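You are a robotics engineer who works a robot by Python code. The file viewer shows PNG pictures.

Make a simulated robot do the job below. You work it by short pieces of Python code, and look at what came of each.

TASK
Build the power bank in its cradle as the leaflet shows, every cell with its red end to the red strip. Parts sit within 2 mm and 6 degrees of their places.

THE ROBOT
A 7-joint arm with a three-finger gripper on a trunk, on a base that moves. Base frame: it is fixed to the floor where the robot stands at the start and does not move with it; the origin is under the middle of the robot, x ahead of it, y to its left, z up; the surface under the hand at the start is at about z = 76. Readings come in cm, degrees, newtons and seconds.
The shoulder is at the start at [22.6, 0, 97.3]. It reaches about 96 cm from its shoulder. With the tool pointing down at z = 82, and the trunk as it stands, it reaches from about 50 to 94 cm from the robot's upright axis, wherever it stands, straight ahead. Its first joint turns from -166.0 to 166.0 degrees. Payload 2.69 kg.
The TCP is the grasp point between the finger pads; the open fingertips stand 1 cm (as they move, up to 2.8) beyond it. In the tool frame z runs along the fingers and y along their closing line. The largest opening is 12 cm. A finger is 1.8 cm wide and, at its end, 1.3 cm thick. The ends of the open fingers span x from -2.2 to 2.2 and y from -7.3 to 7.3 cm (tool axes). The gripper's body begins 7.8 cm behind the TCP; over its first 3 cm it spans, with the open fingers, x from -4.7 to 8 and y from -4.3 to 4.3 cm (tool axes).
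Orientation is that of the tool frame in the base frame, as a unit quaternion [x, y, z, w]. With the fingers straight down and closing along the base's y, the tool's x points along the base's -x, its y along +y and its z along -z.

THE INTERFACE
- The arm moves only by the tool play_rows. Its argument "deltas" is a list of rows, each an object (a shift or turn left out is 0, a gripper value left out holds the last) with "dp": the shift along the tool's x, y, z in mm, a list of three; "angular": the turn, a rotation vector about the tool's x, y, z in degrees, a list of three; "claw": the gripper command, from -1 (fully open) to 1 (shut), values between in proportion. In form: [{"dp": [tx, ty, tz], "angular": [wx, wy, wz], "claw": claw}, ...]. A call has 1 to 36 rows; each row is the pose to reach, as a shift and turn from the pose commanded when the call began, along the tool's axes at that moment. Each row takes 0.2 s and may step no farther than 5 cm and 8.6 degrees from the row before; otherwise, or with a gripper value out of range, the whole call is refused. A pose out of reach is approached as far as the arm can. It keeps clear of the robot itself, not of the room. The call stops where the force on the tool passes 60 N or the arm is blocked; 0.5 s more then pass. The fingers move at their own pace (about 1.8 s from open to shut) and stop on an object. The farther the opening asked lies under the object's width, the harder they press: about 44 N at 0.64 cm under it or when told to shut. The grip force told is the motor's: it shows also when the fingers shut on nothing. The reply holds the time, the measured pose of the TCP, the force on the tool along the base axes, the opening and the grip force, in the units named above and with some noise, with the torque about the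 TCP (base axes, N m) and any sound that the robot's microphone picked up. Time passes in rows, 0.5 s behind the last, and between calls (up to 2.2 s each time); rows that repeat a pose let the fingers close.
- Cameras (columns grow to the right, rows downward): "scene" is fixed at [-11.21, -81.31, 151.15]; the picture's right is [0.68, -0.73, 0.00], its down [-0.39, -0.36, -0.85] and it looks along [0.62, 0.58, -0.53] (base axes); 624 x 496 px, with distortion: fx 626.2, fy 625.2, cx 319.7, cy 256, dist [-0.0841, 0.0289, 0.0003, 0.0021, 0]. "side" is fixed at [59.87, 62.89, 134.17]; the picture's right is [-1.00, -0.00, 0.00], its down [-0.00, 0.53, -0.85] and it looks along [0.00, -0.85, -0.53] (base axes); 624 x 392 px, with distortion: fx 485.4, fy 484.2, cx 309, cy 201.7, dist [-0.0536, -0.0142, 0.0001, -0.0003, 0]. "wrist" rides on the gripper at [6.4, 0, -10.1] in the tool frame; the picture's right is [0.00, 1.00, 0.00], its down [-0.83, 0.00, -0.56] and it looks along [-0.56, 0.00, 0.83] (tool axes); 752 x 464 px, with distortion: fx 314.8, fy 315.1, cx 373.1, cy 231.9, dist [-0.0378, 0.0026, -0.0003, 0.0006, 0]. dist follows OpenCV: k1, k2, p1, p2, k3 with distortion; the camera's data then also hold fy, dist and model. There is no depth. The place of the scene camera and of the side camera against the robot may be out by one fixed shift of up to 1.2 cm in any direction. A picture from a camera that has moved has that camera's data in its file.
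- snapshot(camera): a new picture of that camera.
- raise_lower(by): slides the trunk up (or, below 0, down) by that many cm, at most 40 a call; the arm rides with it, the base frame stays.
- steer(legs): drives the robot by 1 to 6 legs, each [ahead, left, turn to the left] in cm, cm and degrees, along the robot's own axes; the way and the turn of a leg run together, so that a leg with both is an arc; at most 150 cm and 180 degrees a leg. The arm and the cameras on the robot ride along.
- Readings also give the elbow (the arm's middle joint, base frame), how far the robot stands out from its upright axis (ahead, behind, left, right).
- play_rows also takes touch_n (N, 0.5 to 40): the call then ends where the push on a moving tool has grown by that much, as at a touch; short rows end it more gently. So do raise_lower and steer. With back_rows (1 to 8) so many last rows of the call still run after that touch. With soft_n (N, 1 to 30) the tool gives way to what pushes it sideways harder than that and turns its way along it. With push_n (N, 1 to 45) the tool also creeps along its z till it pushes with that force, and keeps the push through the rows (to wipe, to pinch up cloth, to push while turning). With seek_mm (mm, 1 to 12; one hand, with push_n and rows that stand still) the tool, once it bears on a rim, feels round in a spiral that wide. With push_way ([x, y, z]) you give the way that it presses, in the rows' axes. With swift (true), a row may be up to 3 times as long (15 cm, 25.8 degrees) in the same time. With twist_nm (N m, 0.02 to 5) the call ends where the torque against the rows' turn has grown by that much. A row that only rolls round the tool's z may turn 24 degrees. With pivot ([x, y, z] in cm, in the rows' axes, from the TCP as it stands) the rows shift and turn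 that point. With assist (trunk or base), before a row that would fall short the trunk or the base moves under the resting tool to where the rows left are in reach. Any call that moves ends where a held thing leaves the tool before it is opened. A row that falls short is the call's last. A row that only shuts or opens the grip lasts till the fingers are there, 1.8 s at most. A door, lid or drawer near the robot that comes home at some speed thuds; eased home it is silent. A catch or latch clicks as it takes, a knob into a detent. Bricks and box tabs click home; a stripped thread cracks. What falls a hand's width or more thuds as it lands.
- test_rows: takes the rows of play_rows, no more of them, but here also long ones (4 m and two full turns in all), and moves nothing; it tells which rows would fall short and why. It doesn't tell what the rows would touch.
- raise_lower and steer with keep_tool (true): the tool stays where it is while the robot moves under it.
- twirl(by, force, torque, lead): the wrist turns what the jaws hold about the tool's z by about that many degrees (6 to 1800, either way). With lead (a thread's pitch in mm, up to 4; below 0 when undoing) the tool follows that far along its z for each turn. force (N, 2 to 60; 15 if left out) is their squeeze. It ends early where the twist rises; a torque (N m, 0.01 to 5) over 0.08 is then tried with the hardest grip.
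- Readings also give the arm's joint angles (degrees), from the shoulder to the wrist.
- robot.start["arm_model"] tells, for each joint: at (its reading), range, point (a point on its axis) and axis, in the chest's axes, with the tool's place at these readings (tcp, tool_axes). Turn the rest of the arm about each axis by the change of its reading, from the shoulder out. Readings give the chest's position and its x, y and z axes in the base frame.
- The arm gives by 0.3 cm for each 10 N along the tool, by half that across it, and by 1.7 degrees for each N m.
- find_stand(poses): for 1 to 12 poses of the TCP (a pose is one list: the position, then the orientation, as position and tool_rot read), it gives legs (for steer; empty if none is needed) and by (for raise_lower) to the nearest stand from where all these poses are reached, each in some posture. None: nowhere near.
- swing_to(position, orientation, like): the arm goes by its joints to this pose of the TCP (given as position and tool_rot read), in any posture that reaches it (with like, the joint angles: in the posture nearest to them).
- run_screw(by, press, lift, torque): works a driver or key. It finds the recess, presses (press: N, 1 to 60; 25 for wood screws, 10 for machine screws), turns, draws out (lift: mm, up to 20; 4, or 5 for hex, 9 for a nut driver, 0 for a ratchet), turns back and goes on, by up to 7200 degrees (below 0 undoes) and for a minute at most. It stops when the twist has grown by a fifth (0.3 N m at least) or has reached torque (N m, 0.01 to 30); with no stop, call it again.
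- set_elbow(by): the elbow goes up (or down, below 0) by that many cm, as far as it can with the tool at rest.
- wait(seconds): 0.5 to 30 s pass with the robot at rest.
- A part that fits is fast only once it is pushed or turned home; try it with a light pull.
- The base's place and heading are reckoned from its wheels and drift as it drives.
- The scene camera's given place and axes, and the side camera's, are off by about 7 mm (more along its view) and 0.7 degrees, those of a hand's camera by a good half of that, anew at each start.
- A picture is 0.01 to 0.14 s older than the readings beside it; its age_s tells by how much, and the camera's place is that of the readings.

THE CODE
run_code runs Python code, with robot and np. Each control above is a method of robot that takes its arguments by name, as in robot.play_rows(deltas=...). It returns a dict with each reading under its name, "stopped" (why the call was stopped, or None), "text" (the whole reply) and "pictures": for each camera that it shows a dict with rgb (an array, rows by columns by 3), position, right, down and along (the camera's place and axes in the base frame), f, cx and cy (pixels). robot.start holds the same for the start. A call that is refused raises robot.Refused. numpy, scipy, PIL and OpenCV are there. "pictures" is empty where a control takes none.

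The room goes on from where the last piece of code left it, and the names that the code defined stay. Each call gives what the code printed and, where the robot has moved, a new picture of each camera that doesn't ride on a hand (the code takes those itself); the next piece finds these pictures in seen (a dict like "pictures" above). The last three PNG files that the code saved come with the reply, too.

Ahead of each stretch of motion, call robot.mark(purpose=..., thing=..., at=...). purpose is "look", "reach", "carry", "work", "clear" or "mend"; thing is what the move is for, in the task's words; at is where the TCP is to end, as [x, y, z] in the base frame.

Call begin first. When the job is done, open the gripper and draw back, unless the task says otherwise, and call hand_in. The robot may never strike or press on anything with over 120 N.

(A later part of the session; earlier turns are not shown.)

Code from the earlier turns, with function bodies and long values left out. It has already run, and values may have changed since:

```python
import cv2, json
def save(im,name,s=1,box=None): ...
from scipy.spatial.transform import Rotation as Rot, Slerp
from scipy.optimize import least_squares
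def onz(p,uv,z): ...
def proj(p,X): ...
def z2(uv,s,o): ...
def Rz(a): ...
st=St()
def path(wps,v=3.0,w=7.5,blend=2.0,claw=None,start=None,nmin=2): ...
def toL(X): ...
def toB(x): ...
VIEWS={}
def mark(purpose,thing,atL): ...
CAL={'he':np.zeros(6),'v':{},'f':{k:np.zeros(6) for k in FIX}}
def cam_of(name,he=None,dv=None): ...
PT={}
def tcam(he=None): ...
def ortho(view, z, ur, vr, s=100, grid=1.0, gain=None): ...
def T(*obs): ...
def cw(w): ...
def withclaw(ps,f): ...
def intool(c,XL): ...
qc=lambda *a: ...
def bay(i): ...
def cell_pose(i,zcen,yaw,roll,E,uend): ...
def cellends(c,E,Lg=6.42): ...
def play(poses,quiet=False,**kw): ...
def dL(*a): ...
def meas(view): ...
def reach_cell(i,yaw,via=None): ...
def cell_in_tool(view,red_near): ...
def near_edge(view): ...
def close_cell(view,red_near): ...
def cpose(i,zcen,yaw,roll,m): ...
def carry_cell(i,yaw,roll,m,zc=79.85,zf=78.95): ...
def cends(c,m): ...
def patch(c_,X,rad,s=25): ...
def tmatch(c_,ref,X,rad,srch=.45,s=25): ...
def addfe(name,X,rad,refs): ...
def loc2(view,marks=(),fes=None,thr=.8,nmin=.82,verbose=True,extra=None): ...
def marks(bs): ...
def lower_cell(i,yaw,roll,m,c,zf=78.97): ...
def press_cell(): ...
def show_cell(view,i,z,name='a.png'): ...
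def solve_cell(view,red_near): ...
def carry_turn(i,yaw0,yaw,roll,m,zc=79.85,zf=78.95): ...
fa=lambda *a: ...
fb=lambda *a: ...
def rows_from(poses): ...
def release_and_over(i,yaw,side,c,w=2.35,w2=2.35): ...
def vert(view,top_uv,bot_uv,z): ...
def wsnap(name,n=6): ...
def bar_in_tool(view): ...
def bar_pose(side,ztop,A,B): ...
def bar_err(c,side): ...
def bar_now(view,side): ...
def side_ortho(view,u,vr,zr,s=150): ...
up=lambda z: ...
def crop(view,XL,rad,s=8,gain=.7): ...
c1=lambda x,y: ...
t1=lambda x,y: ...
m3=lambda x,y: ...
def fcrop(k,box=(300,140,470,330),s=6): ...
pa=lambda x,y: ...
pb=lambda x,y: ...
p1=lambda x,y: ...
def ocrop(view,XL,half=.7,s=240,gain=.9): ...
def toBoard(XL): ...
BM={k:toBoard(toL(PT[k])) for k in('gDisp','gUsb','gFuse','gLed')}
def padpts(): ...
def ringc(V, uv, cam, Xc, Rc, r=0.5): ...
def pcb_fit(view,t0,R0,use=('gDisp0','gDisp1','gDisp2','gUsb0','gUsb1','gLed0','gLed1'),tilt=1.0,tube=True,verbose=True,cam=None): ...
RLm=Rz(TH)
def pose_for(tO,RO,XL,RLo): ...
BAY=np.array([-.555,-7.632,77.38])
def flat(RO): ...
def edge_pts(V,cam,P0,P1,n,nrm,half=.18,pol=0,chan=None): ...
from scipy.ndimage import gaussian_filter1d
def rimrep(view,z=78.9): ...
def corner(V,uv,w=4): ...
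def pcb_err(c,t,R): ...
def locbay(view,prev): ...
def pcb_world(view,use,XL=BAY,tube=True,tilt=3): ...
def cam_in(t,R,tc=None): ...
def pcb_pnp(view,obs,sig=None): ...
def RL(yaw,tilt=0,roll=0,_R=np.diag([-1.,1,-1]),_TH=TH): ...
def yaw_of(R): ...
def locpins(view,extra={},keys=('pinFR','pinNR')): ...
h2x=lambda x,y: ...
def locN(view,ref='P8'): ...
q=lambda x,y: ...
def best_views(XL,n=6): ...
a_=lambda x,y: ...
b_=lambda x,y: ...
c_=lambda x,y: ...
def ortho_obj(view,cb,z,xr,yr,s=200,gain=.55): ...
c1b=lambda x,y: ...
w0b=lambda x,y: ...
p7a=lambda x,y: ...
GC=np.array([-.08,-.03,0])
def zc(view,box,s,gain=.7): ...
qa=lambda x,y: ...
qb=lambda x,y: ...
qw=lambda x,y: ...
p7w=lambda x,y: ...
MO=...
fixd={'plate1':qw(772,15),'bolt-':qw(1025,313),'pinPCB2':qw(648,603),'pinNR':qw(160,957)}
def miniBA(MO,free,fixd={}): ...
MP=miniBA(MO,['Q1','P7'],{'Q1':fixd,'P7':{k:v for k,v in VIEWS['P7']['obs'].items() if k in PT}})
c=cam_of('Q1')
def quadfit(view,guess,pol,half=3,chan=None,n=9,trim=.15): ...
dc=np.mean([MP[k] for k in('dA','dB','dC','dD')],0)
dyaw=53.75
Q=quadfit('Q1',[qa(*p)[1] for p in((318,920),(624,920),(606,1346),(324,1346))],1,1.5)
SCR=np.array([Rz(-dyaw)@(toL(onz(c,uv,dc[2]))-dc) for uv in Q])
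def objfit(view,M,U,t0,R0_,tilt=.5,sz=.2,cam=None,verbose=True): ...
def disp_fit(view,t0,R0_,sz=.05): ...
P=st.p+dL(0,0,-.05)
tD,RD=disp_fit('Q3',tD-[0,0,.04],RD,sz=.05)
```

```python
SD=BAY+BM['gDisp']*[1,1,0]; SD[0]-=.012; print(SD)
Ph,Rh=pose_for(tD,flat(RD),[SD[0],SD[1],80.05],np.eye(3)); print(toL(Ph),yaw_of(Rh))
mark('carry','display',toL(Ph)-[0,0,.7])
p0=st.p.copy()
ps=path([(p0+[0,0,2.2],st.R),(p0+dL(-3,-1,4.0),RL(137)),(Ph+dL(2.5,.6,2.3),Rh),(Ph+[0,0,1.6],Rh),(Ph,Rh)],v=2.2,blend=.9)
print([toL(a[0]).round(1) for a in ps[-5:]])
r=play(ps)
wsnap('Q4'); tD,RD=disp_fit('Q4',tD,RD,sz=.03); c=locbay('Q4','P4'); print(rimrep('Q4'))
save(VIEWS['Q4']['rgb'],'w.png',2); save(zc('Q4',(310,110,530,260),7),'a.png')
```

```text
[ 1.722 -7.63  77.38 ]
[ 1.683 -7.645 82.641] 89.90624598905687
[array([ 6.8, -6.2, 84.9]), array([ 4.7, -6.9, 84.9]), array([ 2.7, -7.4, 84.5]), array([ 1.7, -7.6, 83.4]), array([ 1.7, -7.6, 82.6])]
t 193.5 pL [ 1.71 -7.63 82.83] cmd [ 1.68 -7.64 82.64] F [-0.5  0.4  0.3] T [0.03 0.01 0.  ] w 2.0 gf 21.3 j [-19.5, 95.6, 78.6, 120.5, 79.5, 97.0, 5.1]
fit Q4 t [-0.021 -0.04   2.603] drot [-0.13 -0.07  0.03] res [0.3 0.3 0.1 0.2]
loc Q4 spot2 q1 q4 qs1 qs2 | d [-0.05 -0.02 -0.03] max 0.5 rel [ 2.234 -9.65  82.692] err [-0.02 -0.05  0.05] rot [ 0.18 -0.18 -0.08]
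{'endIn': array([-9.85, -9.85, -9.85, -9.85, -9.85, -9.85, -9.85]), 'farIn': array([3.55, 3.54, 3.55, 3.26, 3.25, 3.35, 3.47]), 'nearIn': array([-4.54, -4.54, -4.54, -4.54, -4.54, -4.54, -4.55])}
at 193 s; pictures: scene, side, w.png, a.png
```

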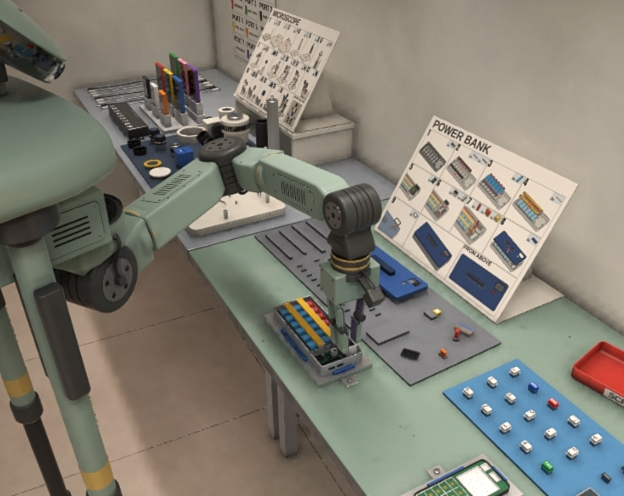

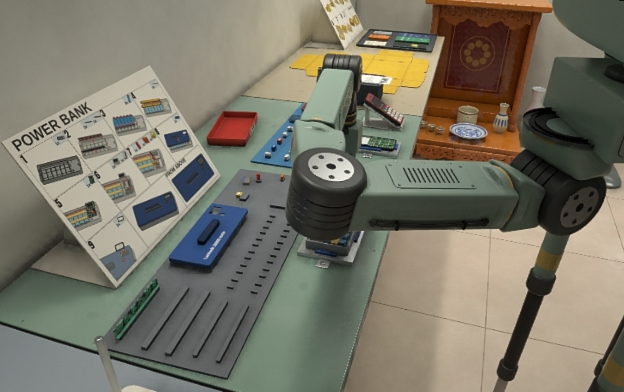

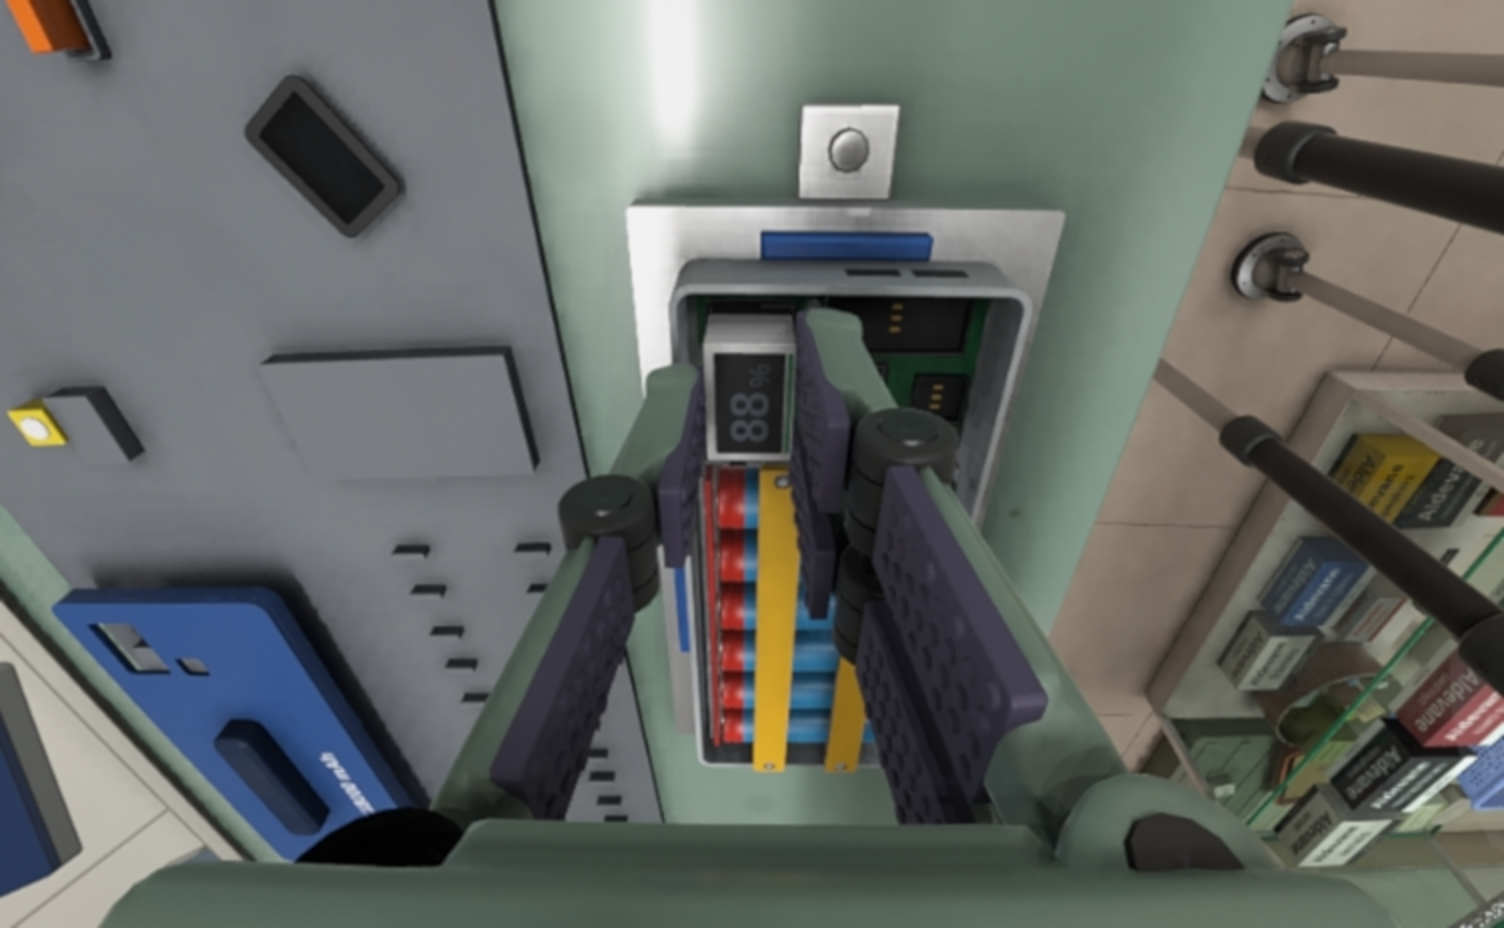

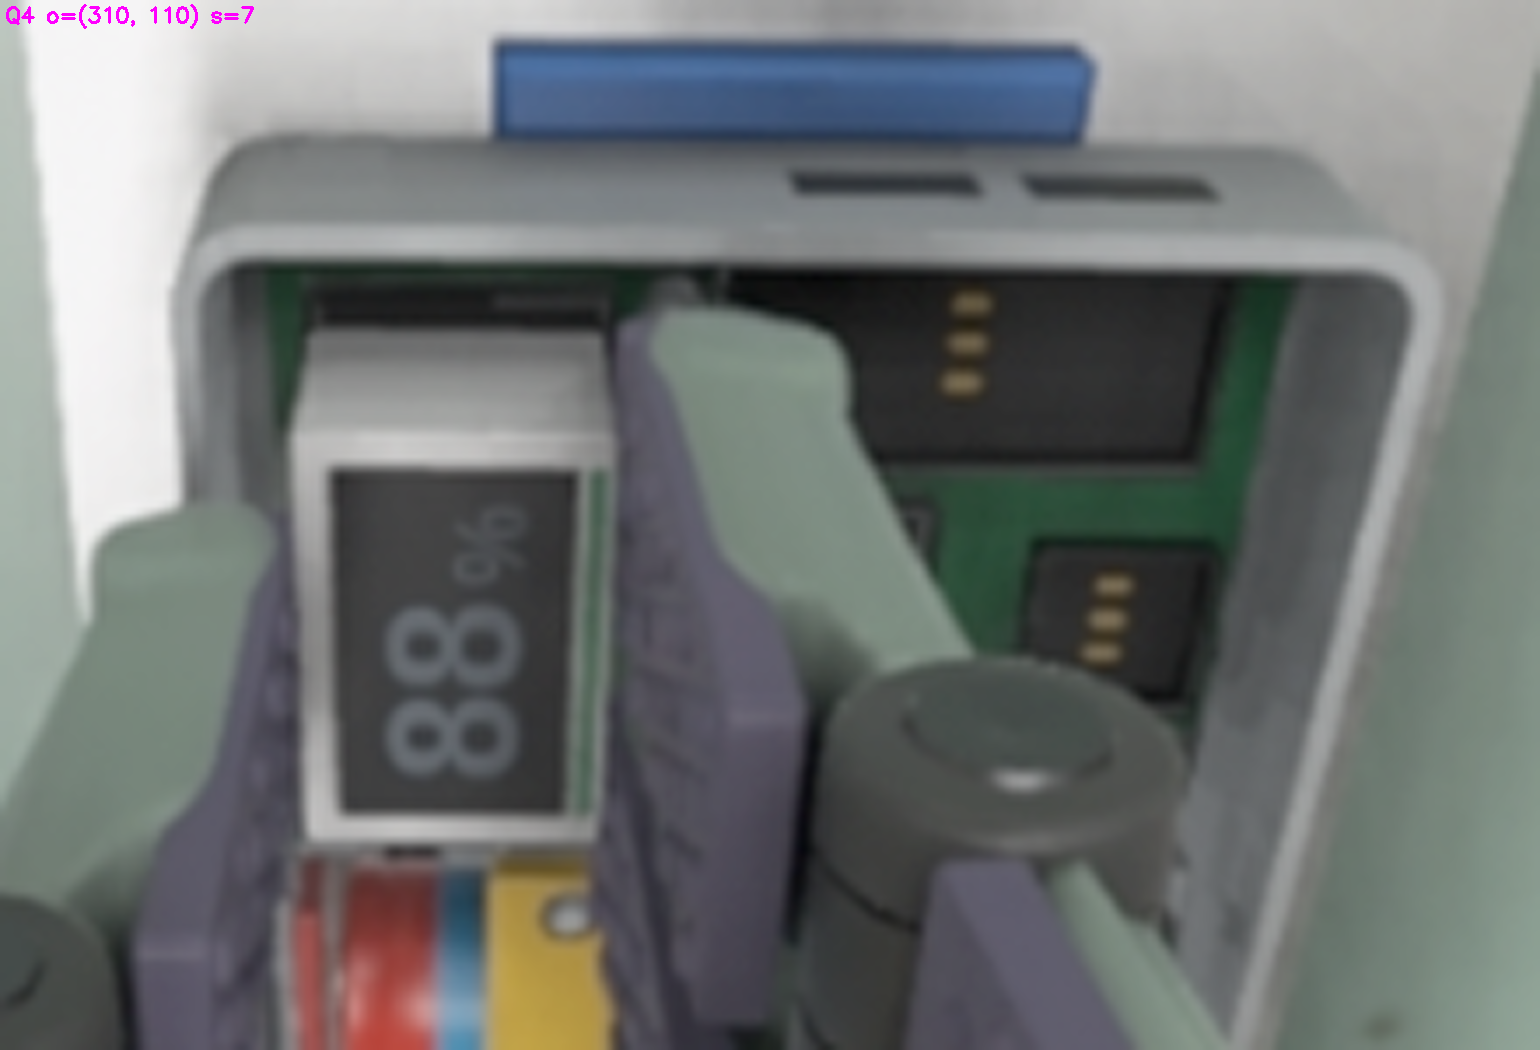

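```python
def padobs(view,use,XL=None,Rl=np.eye(3)):
    V=VIEWS[view]; cc=cam_of(view); M=padpts(); XL=BAY if XL is None else XL; im=V['rgb'].astype(np.float32); gold=np.clip((im[...,0]+im[...,1])/2-im[...,2],0,None)
    X=np.array([M[k] for k in use]); U=proj(cc,toB(XL+X@Rl.T)); gb=cv2.GaussianBlur(gold,(0,0),1); best=(-1,0)
    for dx in np.arange(-4,4.1,.5):
        for dy in np.arange(-4,4.1,.5):
            q=(U+[dx,dy]).astype(np.float32); s=np.sqrt(cv2.remap(gb,q[None,:,0].copy(),q[None,:,1].copy(),cv2.INTER_LINEAR)).sum()
            if s>best[0]: best=(s,np.array([dx,dy]))
    g=im.sum(2); yy,xx=np.mgrid[:464,:752]; o={}
    for k,x,q in zip(use,X,U+best[1]):
        J=np.array([proj(cc,toB(XL+Rl@(x+e)))-proj(cc,toB(XL+Rl@x)) for e in([.22,0,0],[0,.145,0])]).T; Ji=np.linalg.inv(J)
        for it in range(4):
            a=Ji[0,0]*(xx-q[0])+Ji[0,1]*(yy-q[1]); b=Ji[1,0]*(xx-q[0])+Ji[1,1]*(yy-q[1]); m=a*a+b*b<=1; v=g[m]; lo=np.percentile(v,15); w=np.clip(v-lo-.25*(v.max()-lo),0,None); q=np.array([(xx[m]*w).sum(),(yy[m]*w).sum()])/w.sum()
        o[k]=q
    return o
o=padobs('Q4',('gUsb0','gUsb1','gUsb2','gLed0','gLed1','gLed2')); M=padpts()
for k,uv in o.items(): print(k,(toL(onz(c,uv,BAY[2]+M[k][2]))-BAY-M[k]).round(3)[:2],end=' ')
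q=lambda x,y:z2((x,y),7,(310,110))
print('\nsocket',[(toL(onz(c,q(*p),77.71))-SD).round(3) for p in((303,285),(615,290))])
zb=toL(c['tp'])[2]-tD[2]-1.75
print('bottom',zb,[(toL(onz(c,q(*p),zb))-SD).round(3) for p in((308,325),(603,331))])
def obj_world(c,t,R): return toL(c['tp']+c['tR']@t),RLm.T@c['tR']@R
X,Rl=obj_world(c,tD,RD); print('top',(X-SD).round(3),'bottom',(X+Rl@[0,0,-1.75]-SD).round(3),Rot.from_matrix(Rl).as_rotvec(degrees=True).round(2))
save(ortho('Q4',77.71,(-4.6,3.6),(-10,-5.5),s=150,grid=.5,gain=.55),'a.png')
```

```text
gUsb0 [-0.037  0.014] gUsb1 [-0.049  0.009] gUsb2 [-0.044  0.007] gLed0 [-0.031 -0.004] gLed1 [-0.033 -0.009] gLed2 [-0.035 -0.023] 
socket [array([ 1.055, -1.621,  0.33 ]), array([-1.133, -1.605,  0.33 ])]
bottom 78.33912404643321 [array([ 0.983, -1.564,  0.959]), array([-1.02 , -1.54 ,  0.959])]
top [-0.01  -0.042  2.709] bottom [-0.012 -0.033  0.959] [ 0.29  0.05 -0.11]
at 193 s; pictures: a.png
```

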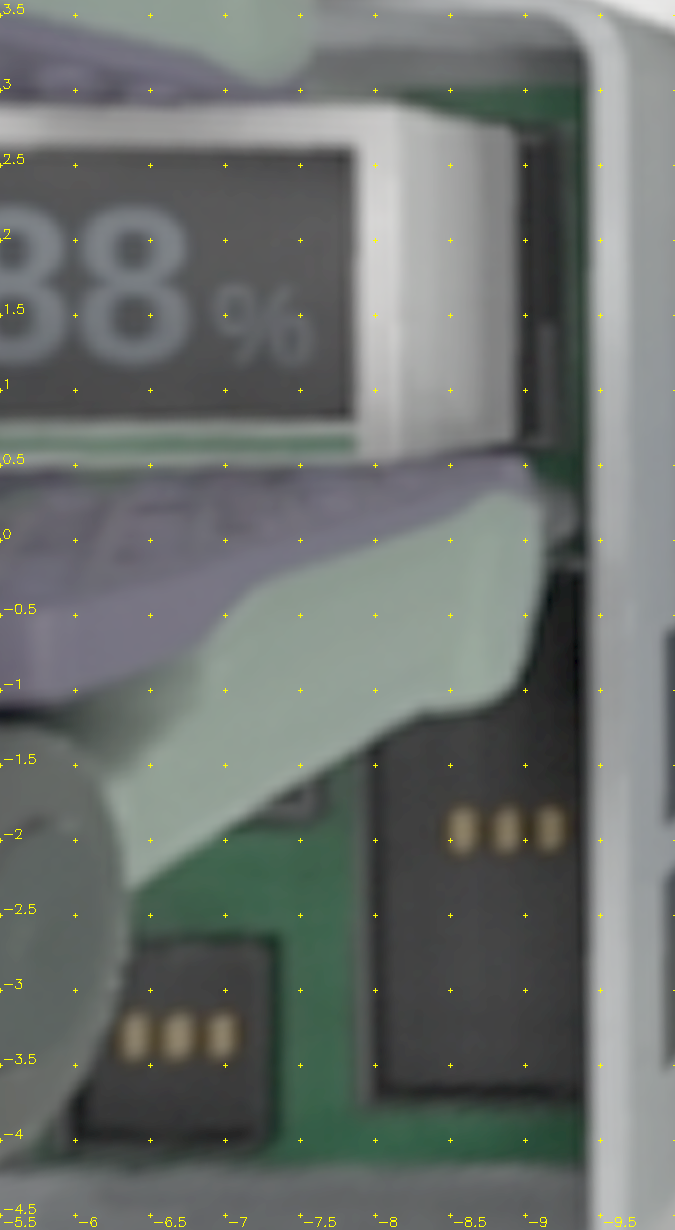

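```python
P=st.p+dL(-.025,.05,-.55)
mark('carry','display',toL(P)-[0,0,.15])
r=play(path([(P,st.R)],v=.25),touch_n=3)
def disp_check(view):
    global c,tD,RD
    wsnap(view); tD,RD=disp_fit(view,tD,RD,sz=.03); c=locbay(view,'P4')
    o=padobs(view,('gUsb0','gUsb1','gUsb2','gLed0','gLed1')); M=padpts()
    off=np.array([toL(onz(c,uv,BAY[2]+M[k][2]))-BAY-M[k] for k,uv in o.items()]); print('board off',off[:,:2].round(3).tolist())
    X,Rl=obj_world(c,tD,RD); b=X+Rl@[0,0,-1.75]; print('bottom rel socket',(b-SD*[1,1,0]-np.median(off,0)).round(3),Rot.from_matrix(Rl).as_rotvec(degrees=True).round(2))
    save(zc(view,(320,125,430,240),12,.55),'a.png')
disp_check('Q5')
```

```text
t 194.6 pL [ 1.78 -7.51 82.34] cmd [ 1.66 -7.59 82.09] F [-0.  -0.3  0. ] T [ 0.   -0.01 -0.01] w 2.0 gf 21.0 j [-19.7, 95.2, 79.2, 120.7, 80.1, 96.6, 5.1]
fit Q5 t [-0.026 -0.039  2.613] drot [-0.11 -0.07 -0.03] res [0.3 0.3 0.1 0.2]
loc Q5 spot2 q1 q4 qs1 qs2 qF | d [-0.07  0.05  0.02] max 0.7 rel [ 2.259 -9.544 82.149] err [0.03 0.   0.06] rot [ 0.07 -0.22 -0.06]
board off [[-0.016, 0.022], [-0.02, 0.02], [-0.012, 0.023], [-0.017, -0.009], [-0.015, -0.015]]
bottom rel socket [ 0.03   0.052 77.787] [ 0.25  0.11 -0.07]
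at 195 s; pictures: scene, side, a.png
```

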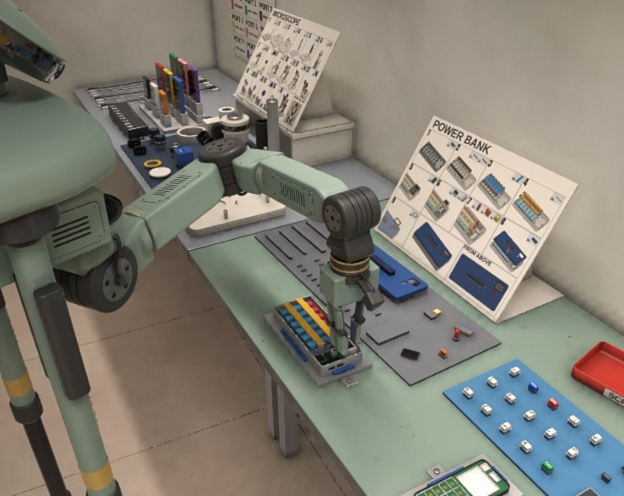

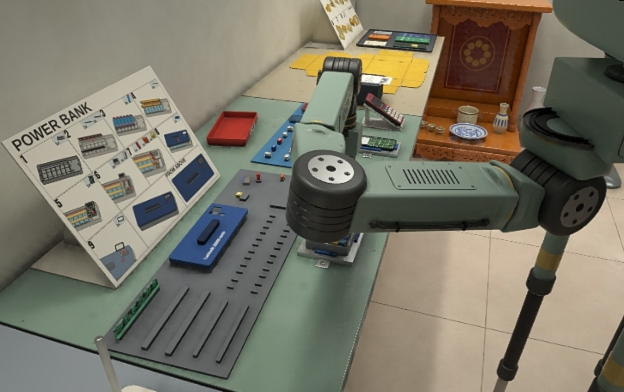

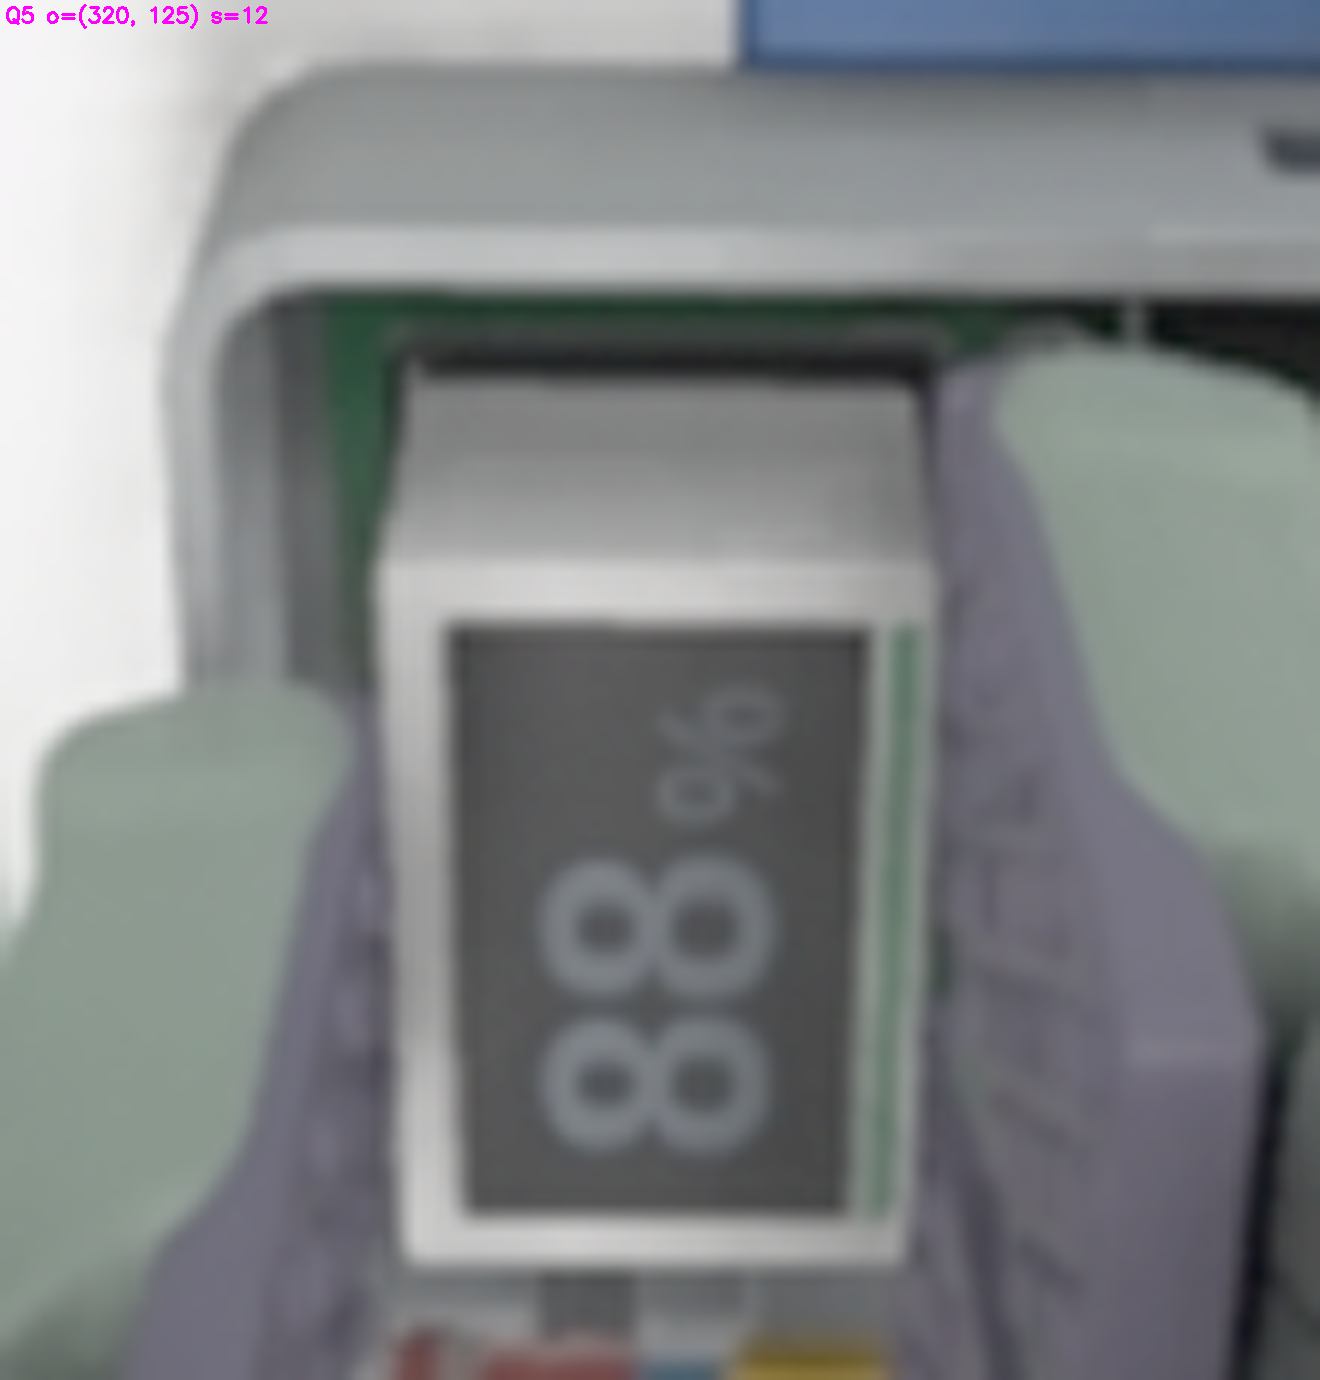

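```python
P=st.p+dL(-.03,-.06,-.03)
r=play([(P,st.R,None)])
disp_check('Q6')
```

```text
t 195.0 pL [ 1.7  -7.63 82.25] cmd [ 1.63 -7.65 82.06] F [-0.3 -0.6 -0.4] T [ 0.01 -0.02  0.01] w 2.0 gf 21.4 j [-19.5, 95.2, 79.2, 120.7, 80.1, 96.6, 5.0]
fit Q6 t [-0.03  -0.039  2.621] drot [-0.07 -0.09  0.  ] res [0.3 0.2 0.1 0.2]
loc Q6 spot2 q1 q4 qs1 qs2 qF qN | d [-0.11 -0.03 -0.12] max 0.6 rel [ 2.221 -9.624 82.135] err [ 0.02 -0.02  0.07] rot [ 0.12 -0.21 -0.04]
board off [[-0.015, 0.024], [-0.016, 0.014], [-0.013, 0.011], [-0.014, -0.004], [-0.011, -0.008]]
bottom rel socket [-0.014 -0.007 77.763] [ 0.39  0.2  -0.05]
at 195 s; pictures: scene, side, a.png
```

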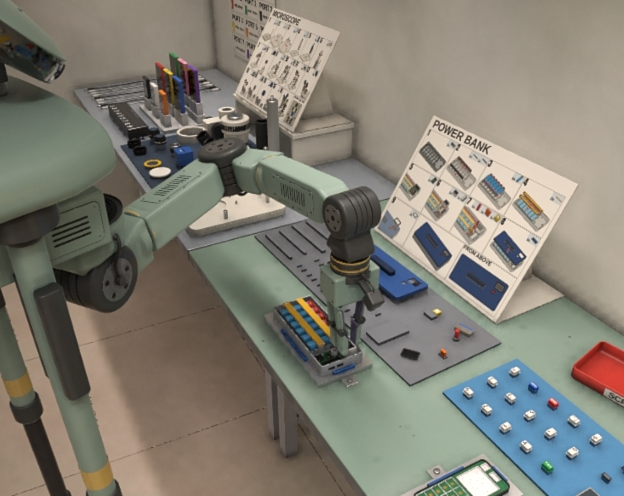

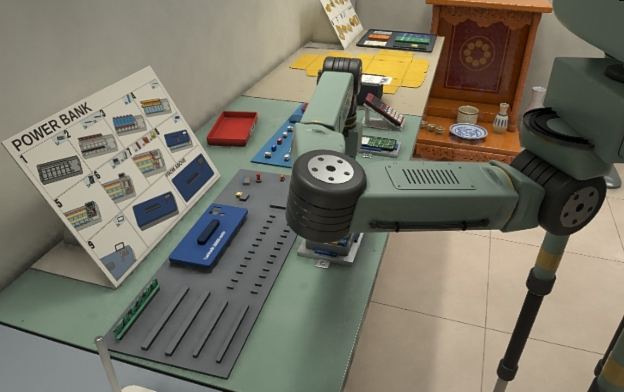

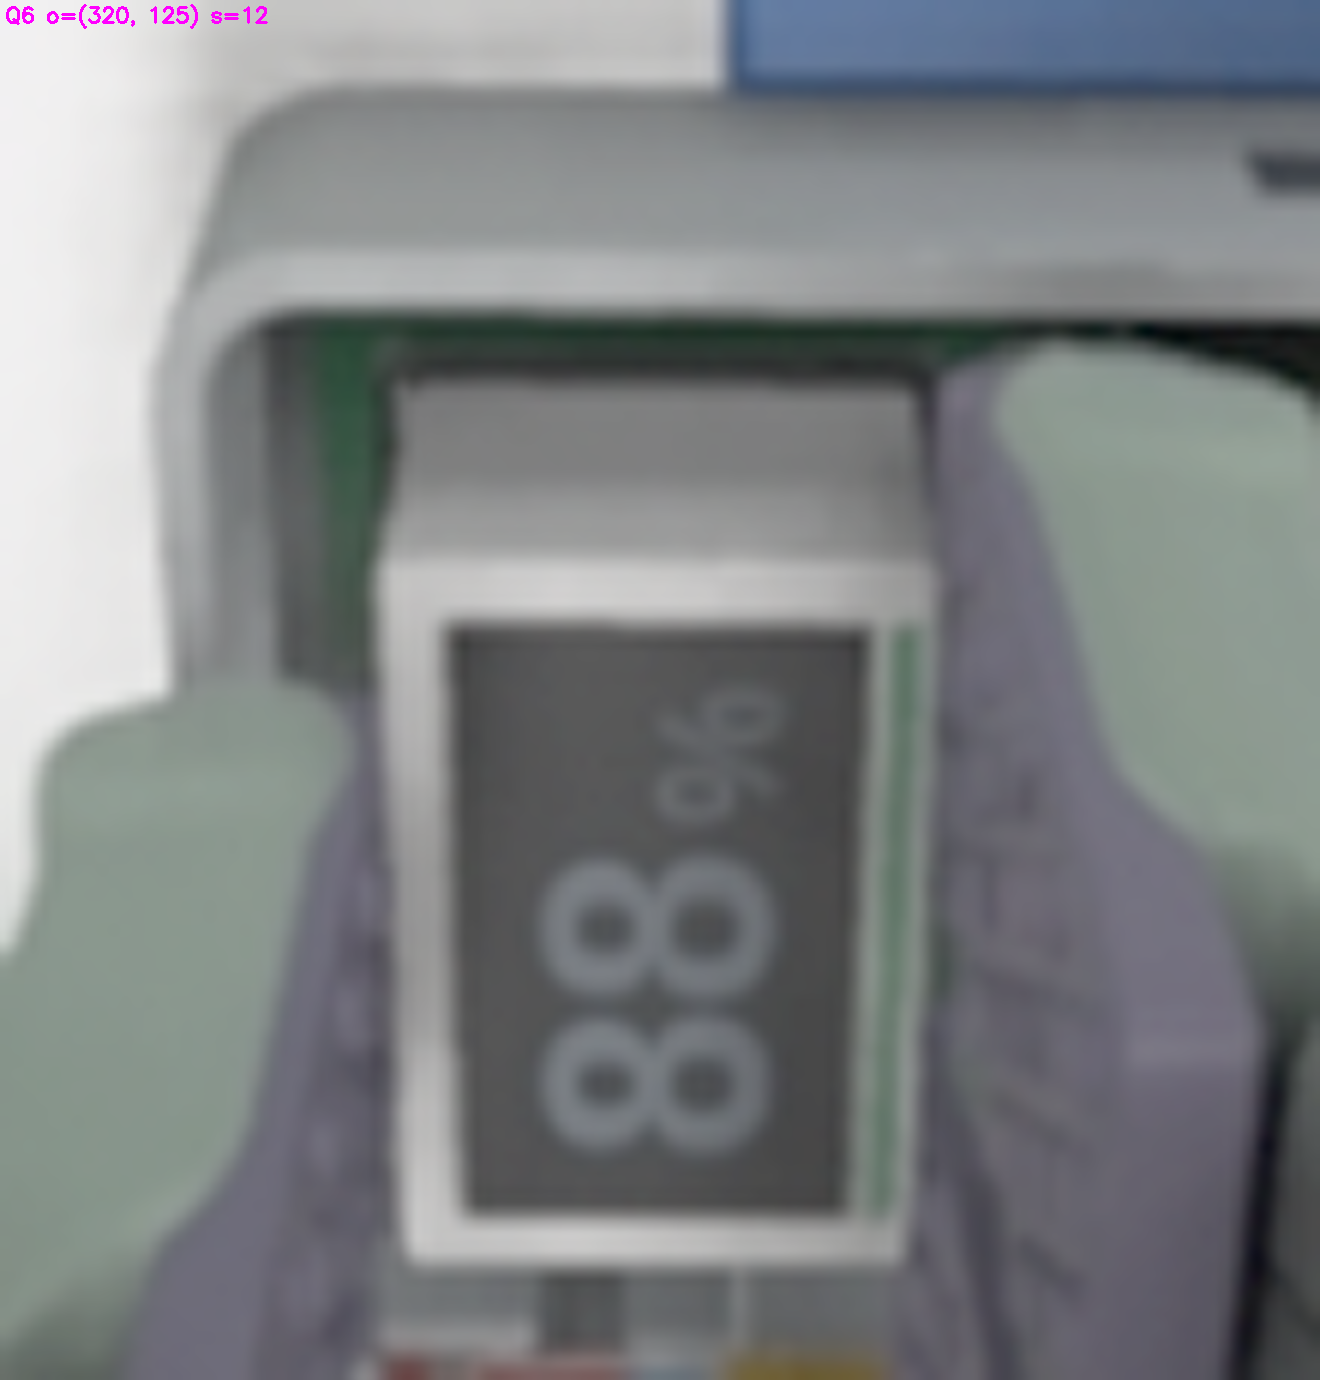

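```python
P=st.p+dL(0.005,0,-.36)
r=play(path([(P,st.R)],v=.12),touch_n=3)
disp_check('Q7')
```

```text
t 196.7 pL [ 1.68 -7.63 82.04] cmd [ 1.63 -7.65 81.74] F [ 0.   0.3 -0.4] T [-0.02  0.07  0.03] w 2.0 gf 20.7 j [-19.6, 95.1, 79.5, 120.9, 80.4, 96.4, 5.0]
   > heard: snap
   > stopped in row 5: the force on the tool changed by as much as was asked; the commanded pose now lies on the row's line, as far along as the tool got
fit Q7 t [-0.035 -0.039  2.63 ] drot [-0.04 -0.07 -0.  ] res [0.2 0.2 0.1 0.2]
loc Q7 spot2 q1 q4 qs1 qs2 qF | d [-0.04  0.05 -0.05] max 0.5 rel [ 2.216 -9.613 81.891] err [ 0.01 -0.01  0.16] rot [ 0.08 -0.11 -0.02]
board off [[-0.039, -0.003], [-0.049, -0.007], [-0.038, -0.008], [-0.034, -0.023], [-0.04, -0.027]]
bottom rel socket [-0.003  0.026 77.512] [ 0.43  0.33 -0.02]
at 197 s; pictures: scene, side, a.png
```

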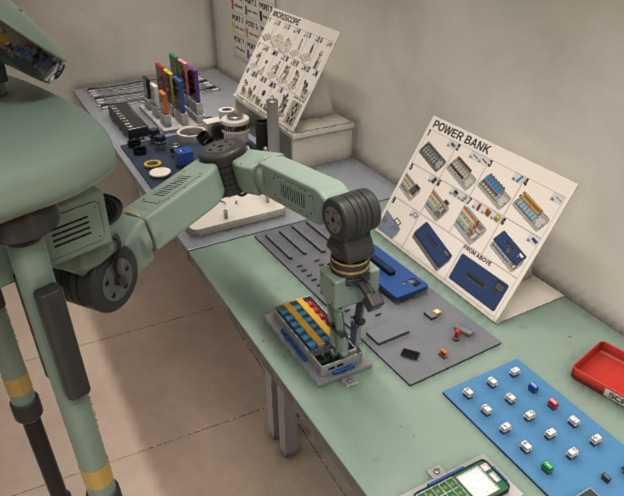

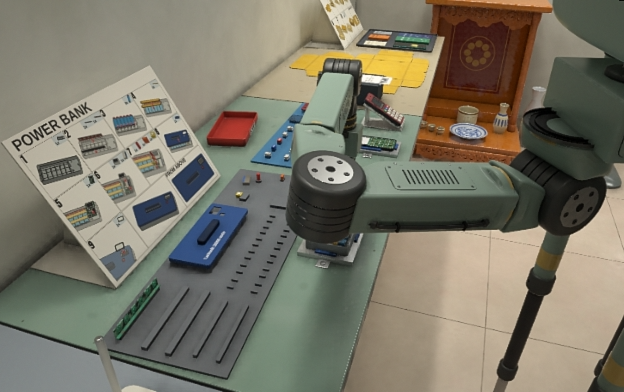

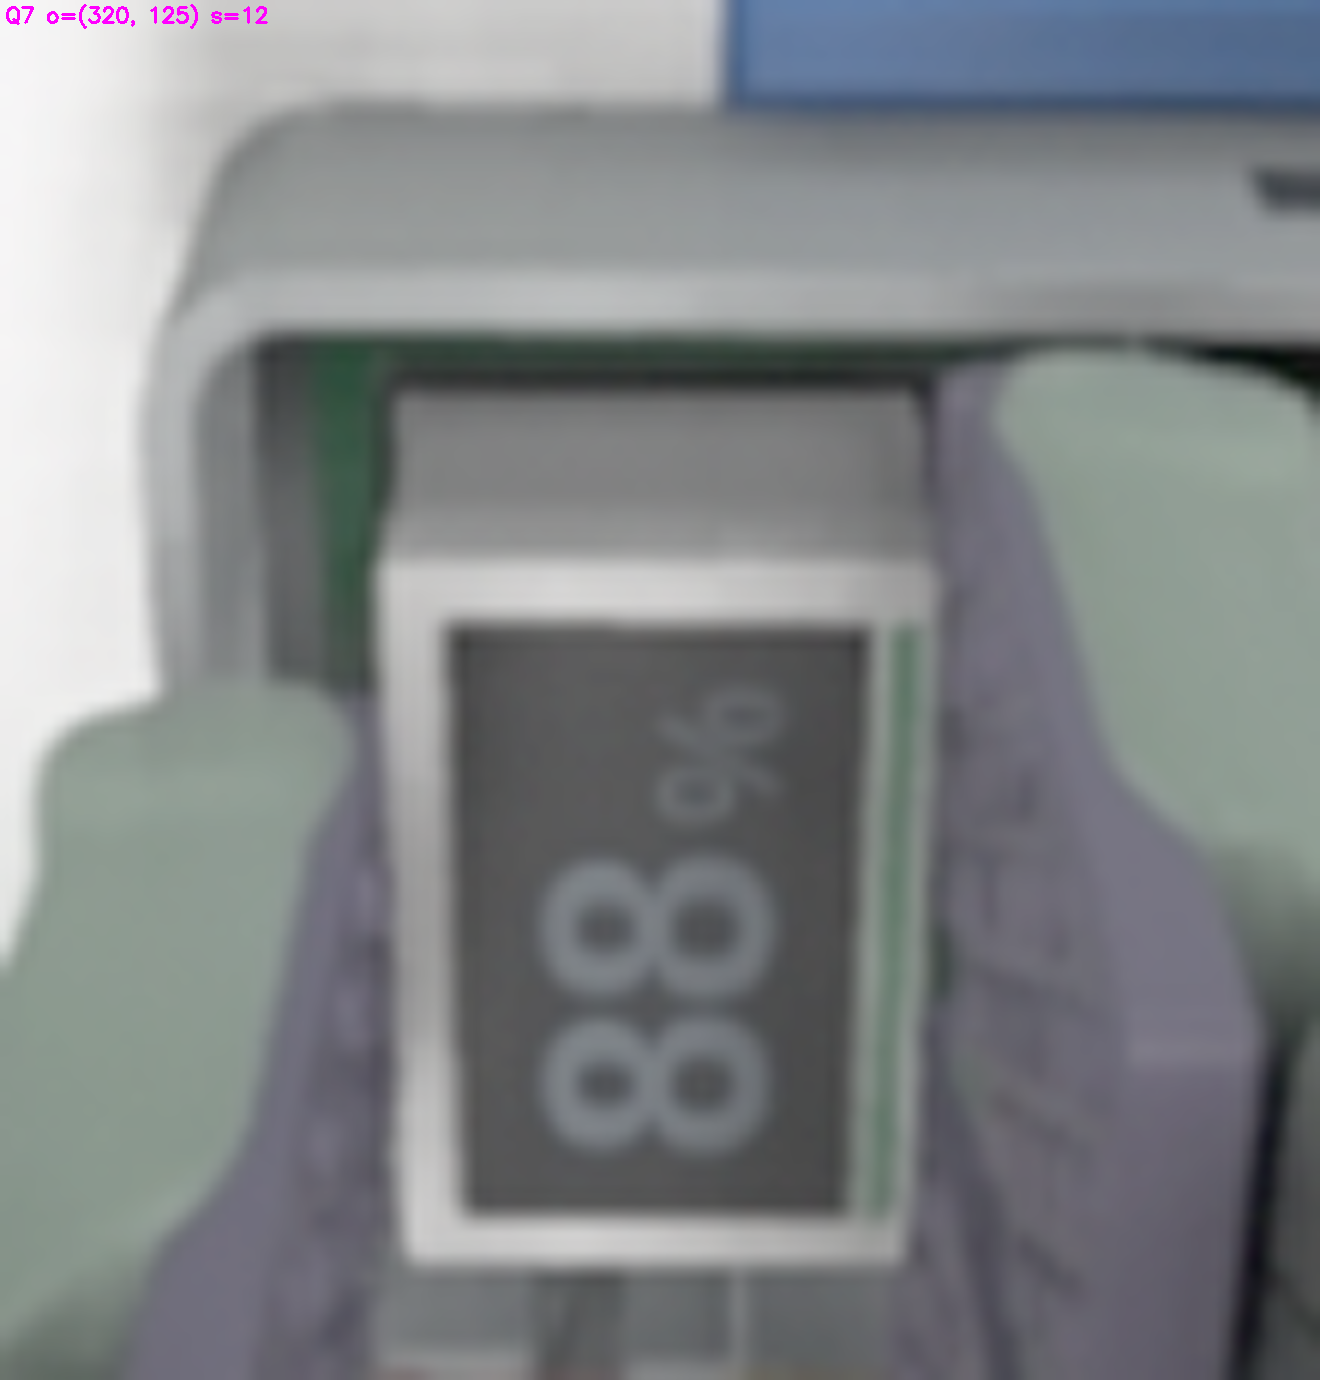

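```python
mark('clear','display',toL(st.p)+[0,0,.6])
r=play([(st.p,st.R,cw(2.5))])
disp_check('Q8')
```

```text
t 197.6 pL [ 1.68 -7.63 82.04] cmd [ 1.63 -7.65 81.74] F [-0.2 -0.7 -0.7] T [ 0.03 -0.01  0.03] w 2.43 gf 0.6 j [-19.6, 95.1, 79.5, 120.9, 80.4, 96.4, 5.0]
   > mean force: [-0.06, 0.14, -0.17]
fit Q8 t [-0.043 -0.04   2.641] drot [-0.16  0.05 -0.01] res [0.4 0.4 0.2 0.2]
loc Q8 spot2 q1 q4 qs1 qs2 qF | d [-0.04  0.05 -0.05] max 0.5 rel [ 2.217 -9.613 81.893] err [ 0.01 -0.01  0.16] rot [ 0.08 -0.11 -0.01]
board off [[-0.052, -0.004], [-0.037, -0.005], [-0.036, -0.008], [-0.033, -0.024], [-0.023, 0.003]]
bottom rel socket [-0.009  0.03  77.502] [0.38 0.49 0.  ]
at 198 s; pictures: scene, side, a.png
```

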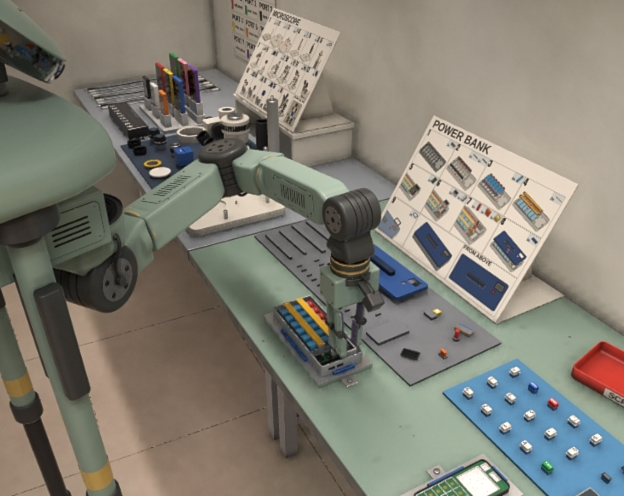

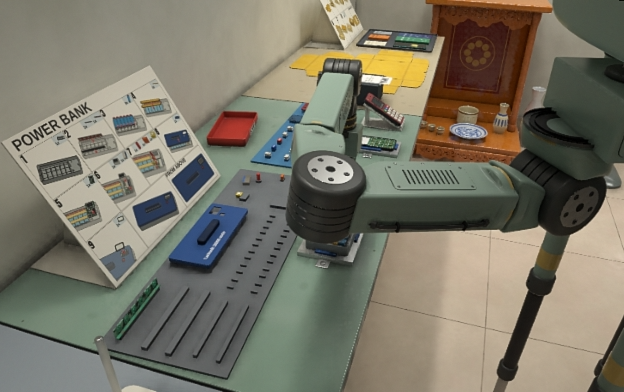

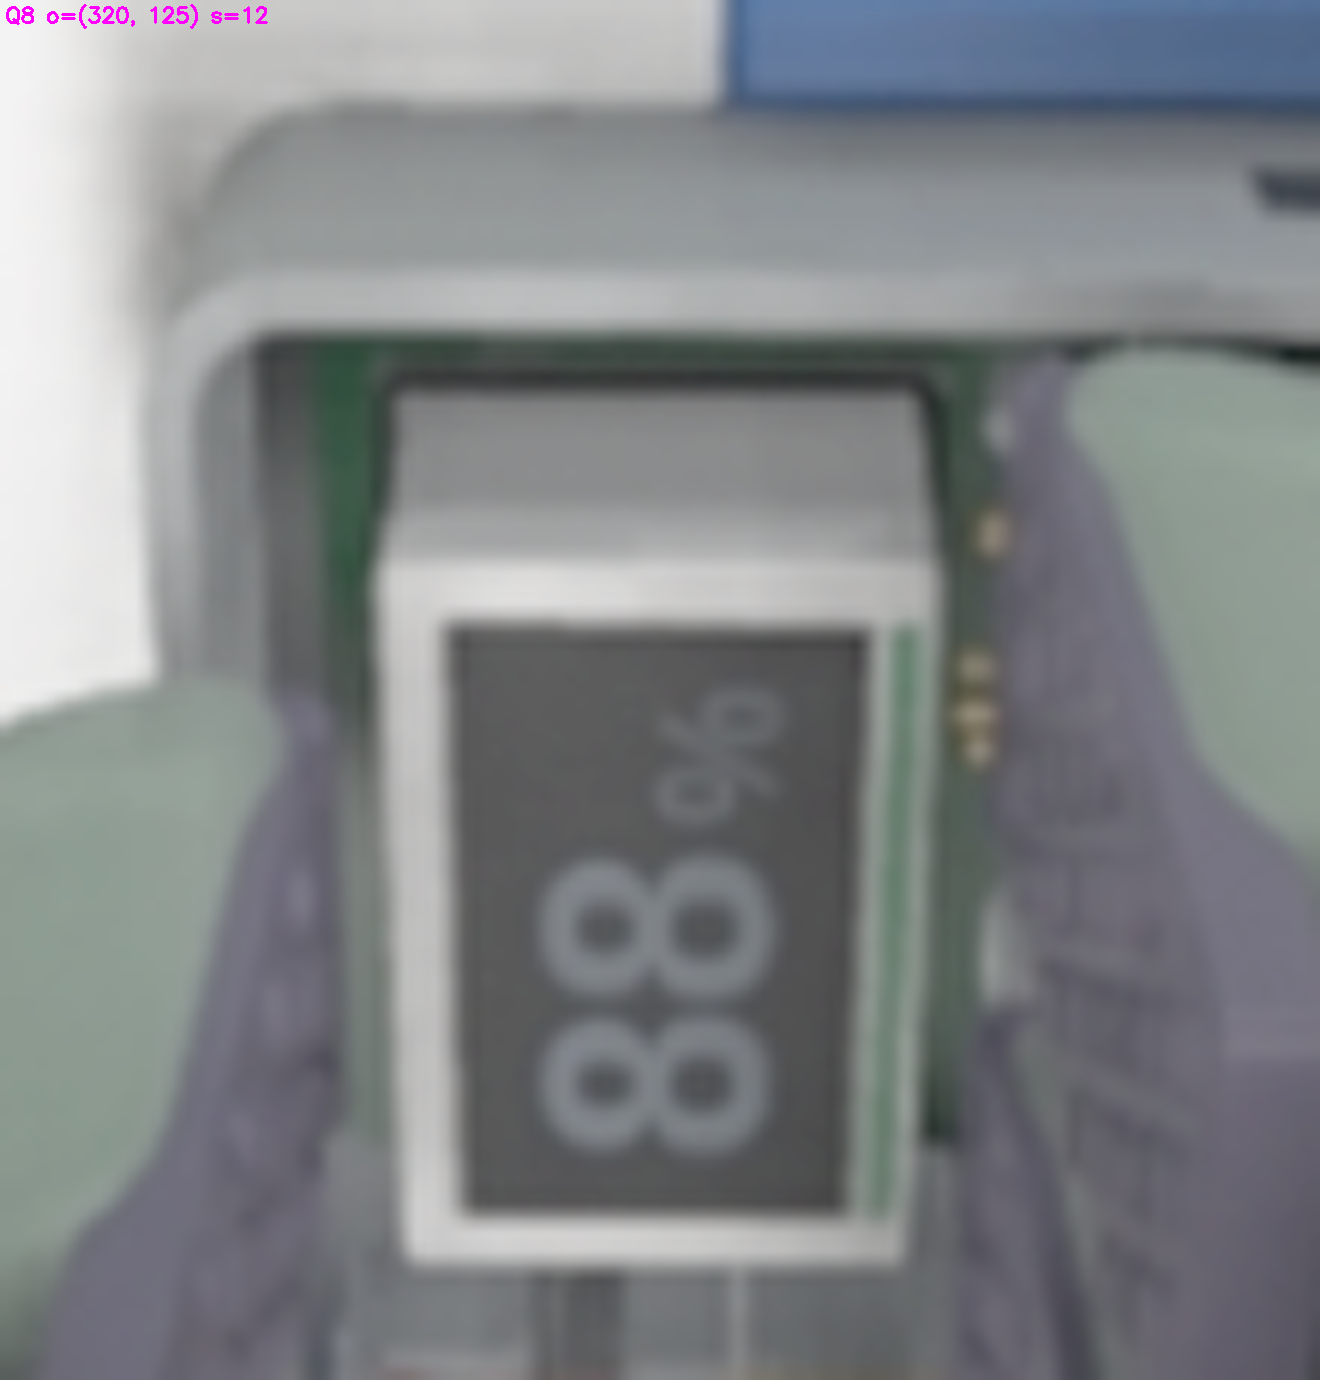

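```python
st.p[2]=81.87
USB=np.array([24.87,-11.8,77.08]); Rg=RL(108)
Ph=toB(USB+[0,0,4.45])-Rg@GC
p0=st.p.copy()
ps=path([(p0+[0,0,1.7],st.R),(p0+dL(4,-.7,2.4),RL(93)),(Ph+dL(-2.5,.4,1.4),Rg),(Ph,Rg)],v=2.6,blend=.8)
ps=withclaw(ps,lambda i,p:cw(2.5) if p[0]<5 else cw(2.05))
print([toL(a[0]).round(1) for a in ps[:4]],len(ps))
mark('reach','USB block',toL(Ph)-[0,0,1.8])
r=play(ps)
wsnap('U1'); c=cam_of('U1'); save(VIEWS['U1']['rgb'],'w.png',2); save(zc('U1',(320,110,500,250),8),'a.png')
```

```text
[array([ 1.6, -7.7, 82.7]), array([ 3. , -7.9, 83.8]), array([ 5.3, -8.3, 84.2]), array([ 7.8, -8.8, 84.1])] 12
t 200.5 pL [ 24.85 -11.87  81.74] cmd [ 24.87 -11.89  81.53] F [0.4 1.  0.4] T [-0.02  0.02  0.02] w 2.02 gf 0.1 j [3.6, 96.4, 86.7, 64.7, 85.6, 95.9, 20.2]
at 200 s; pictures: scene, side, w.png, a.png
```

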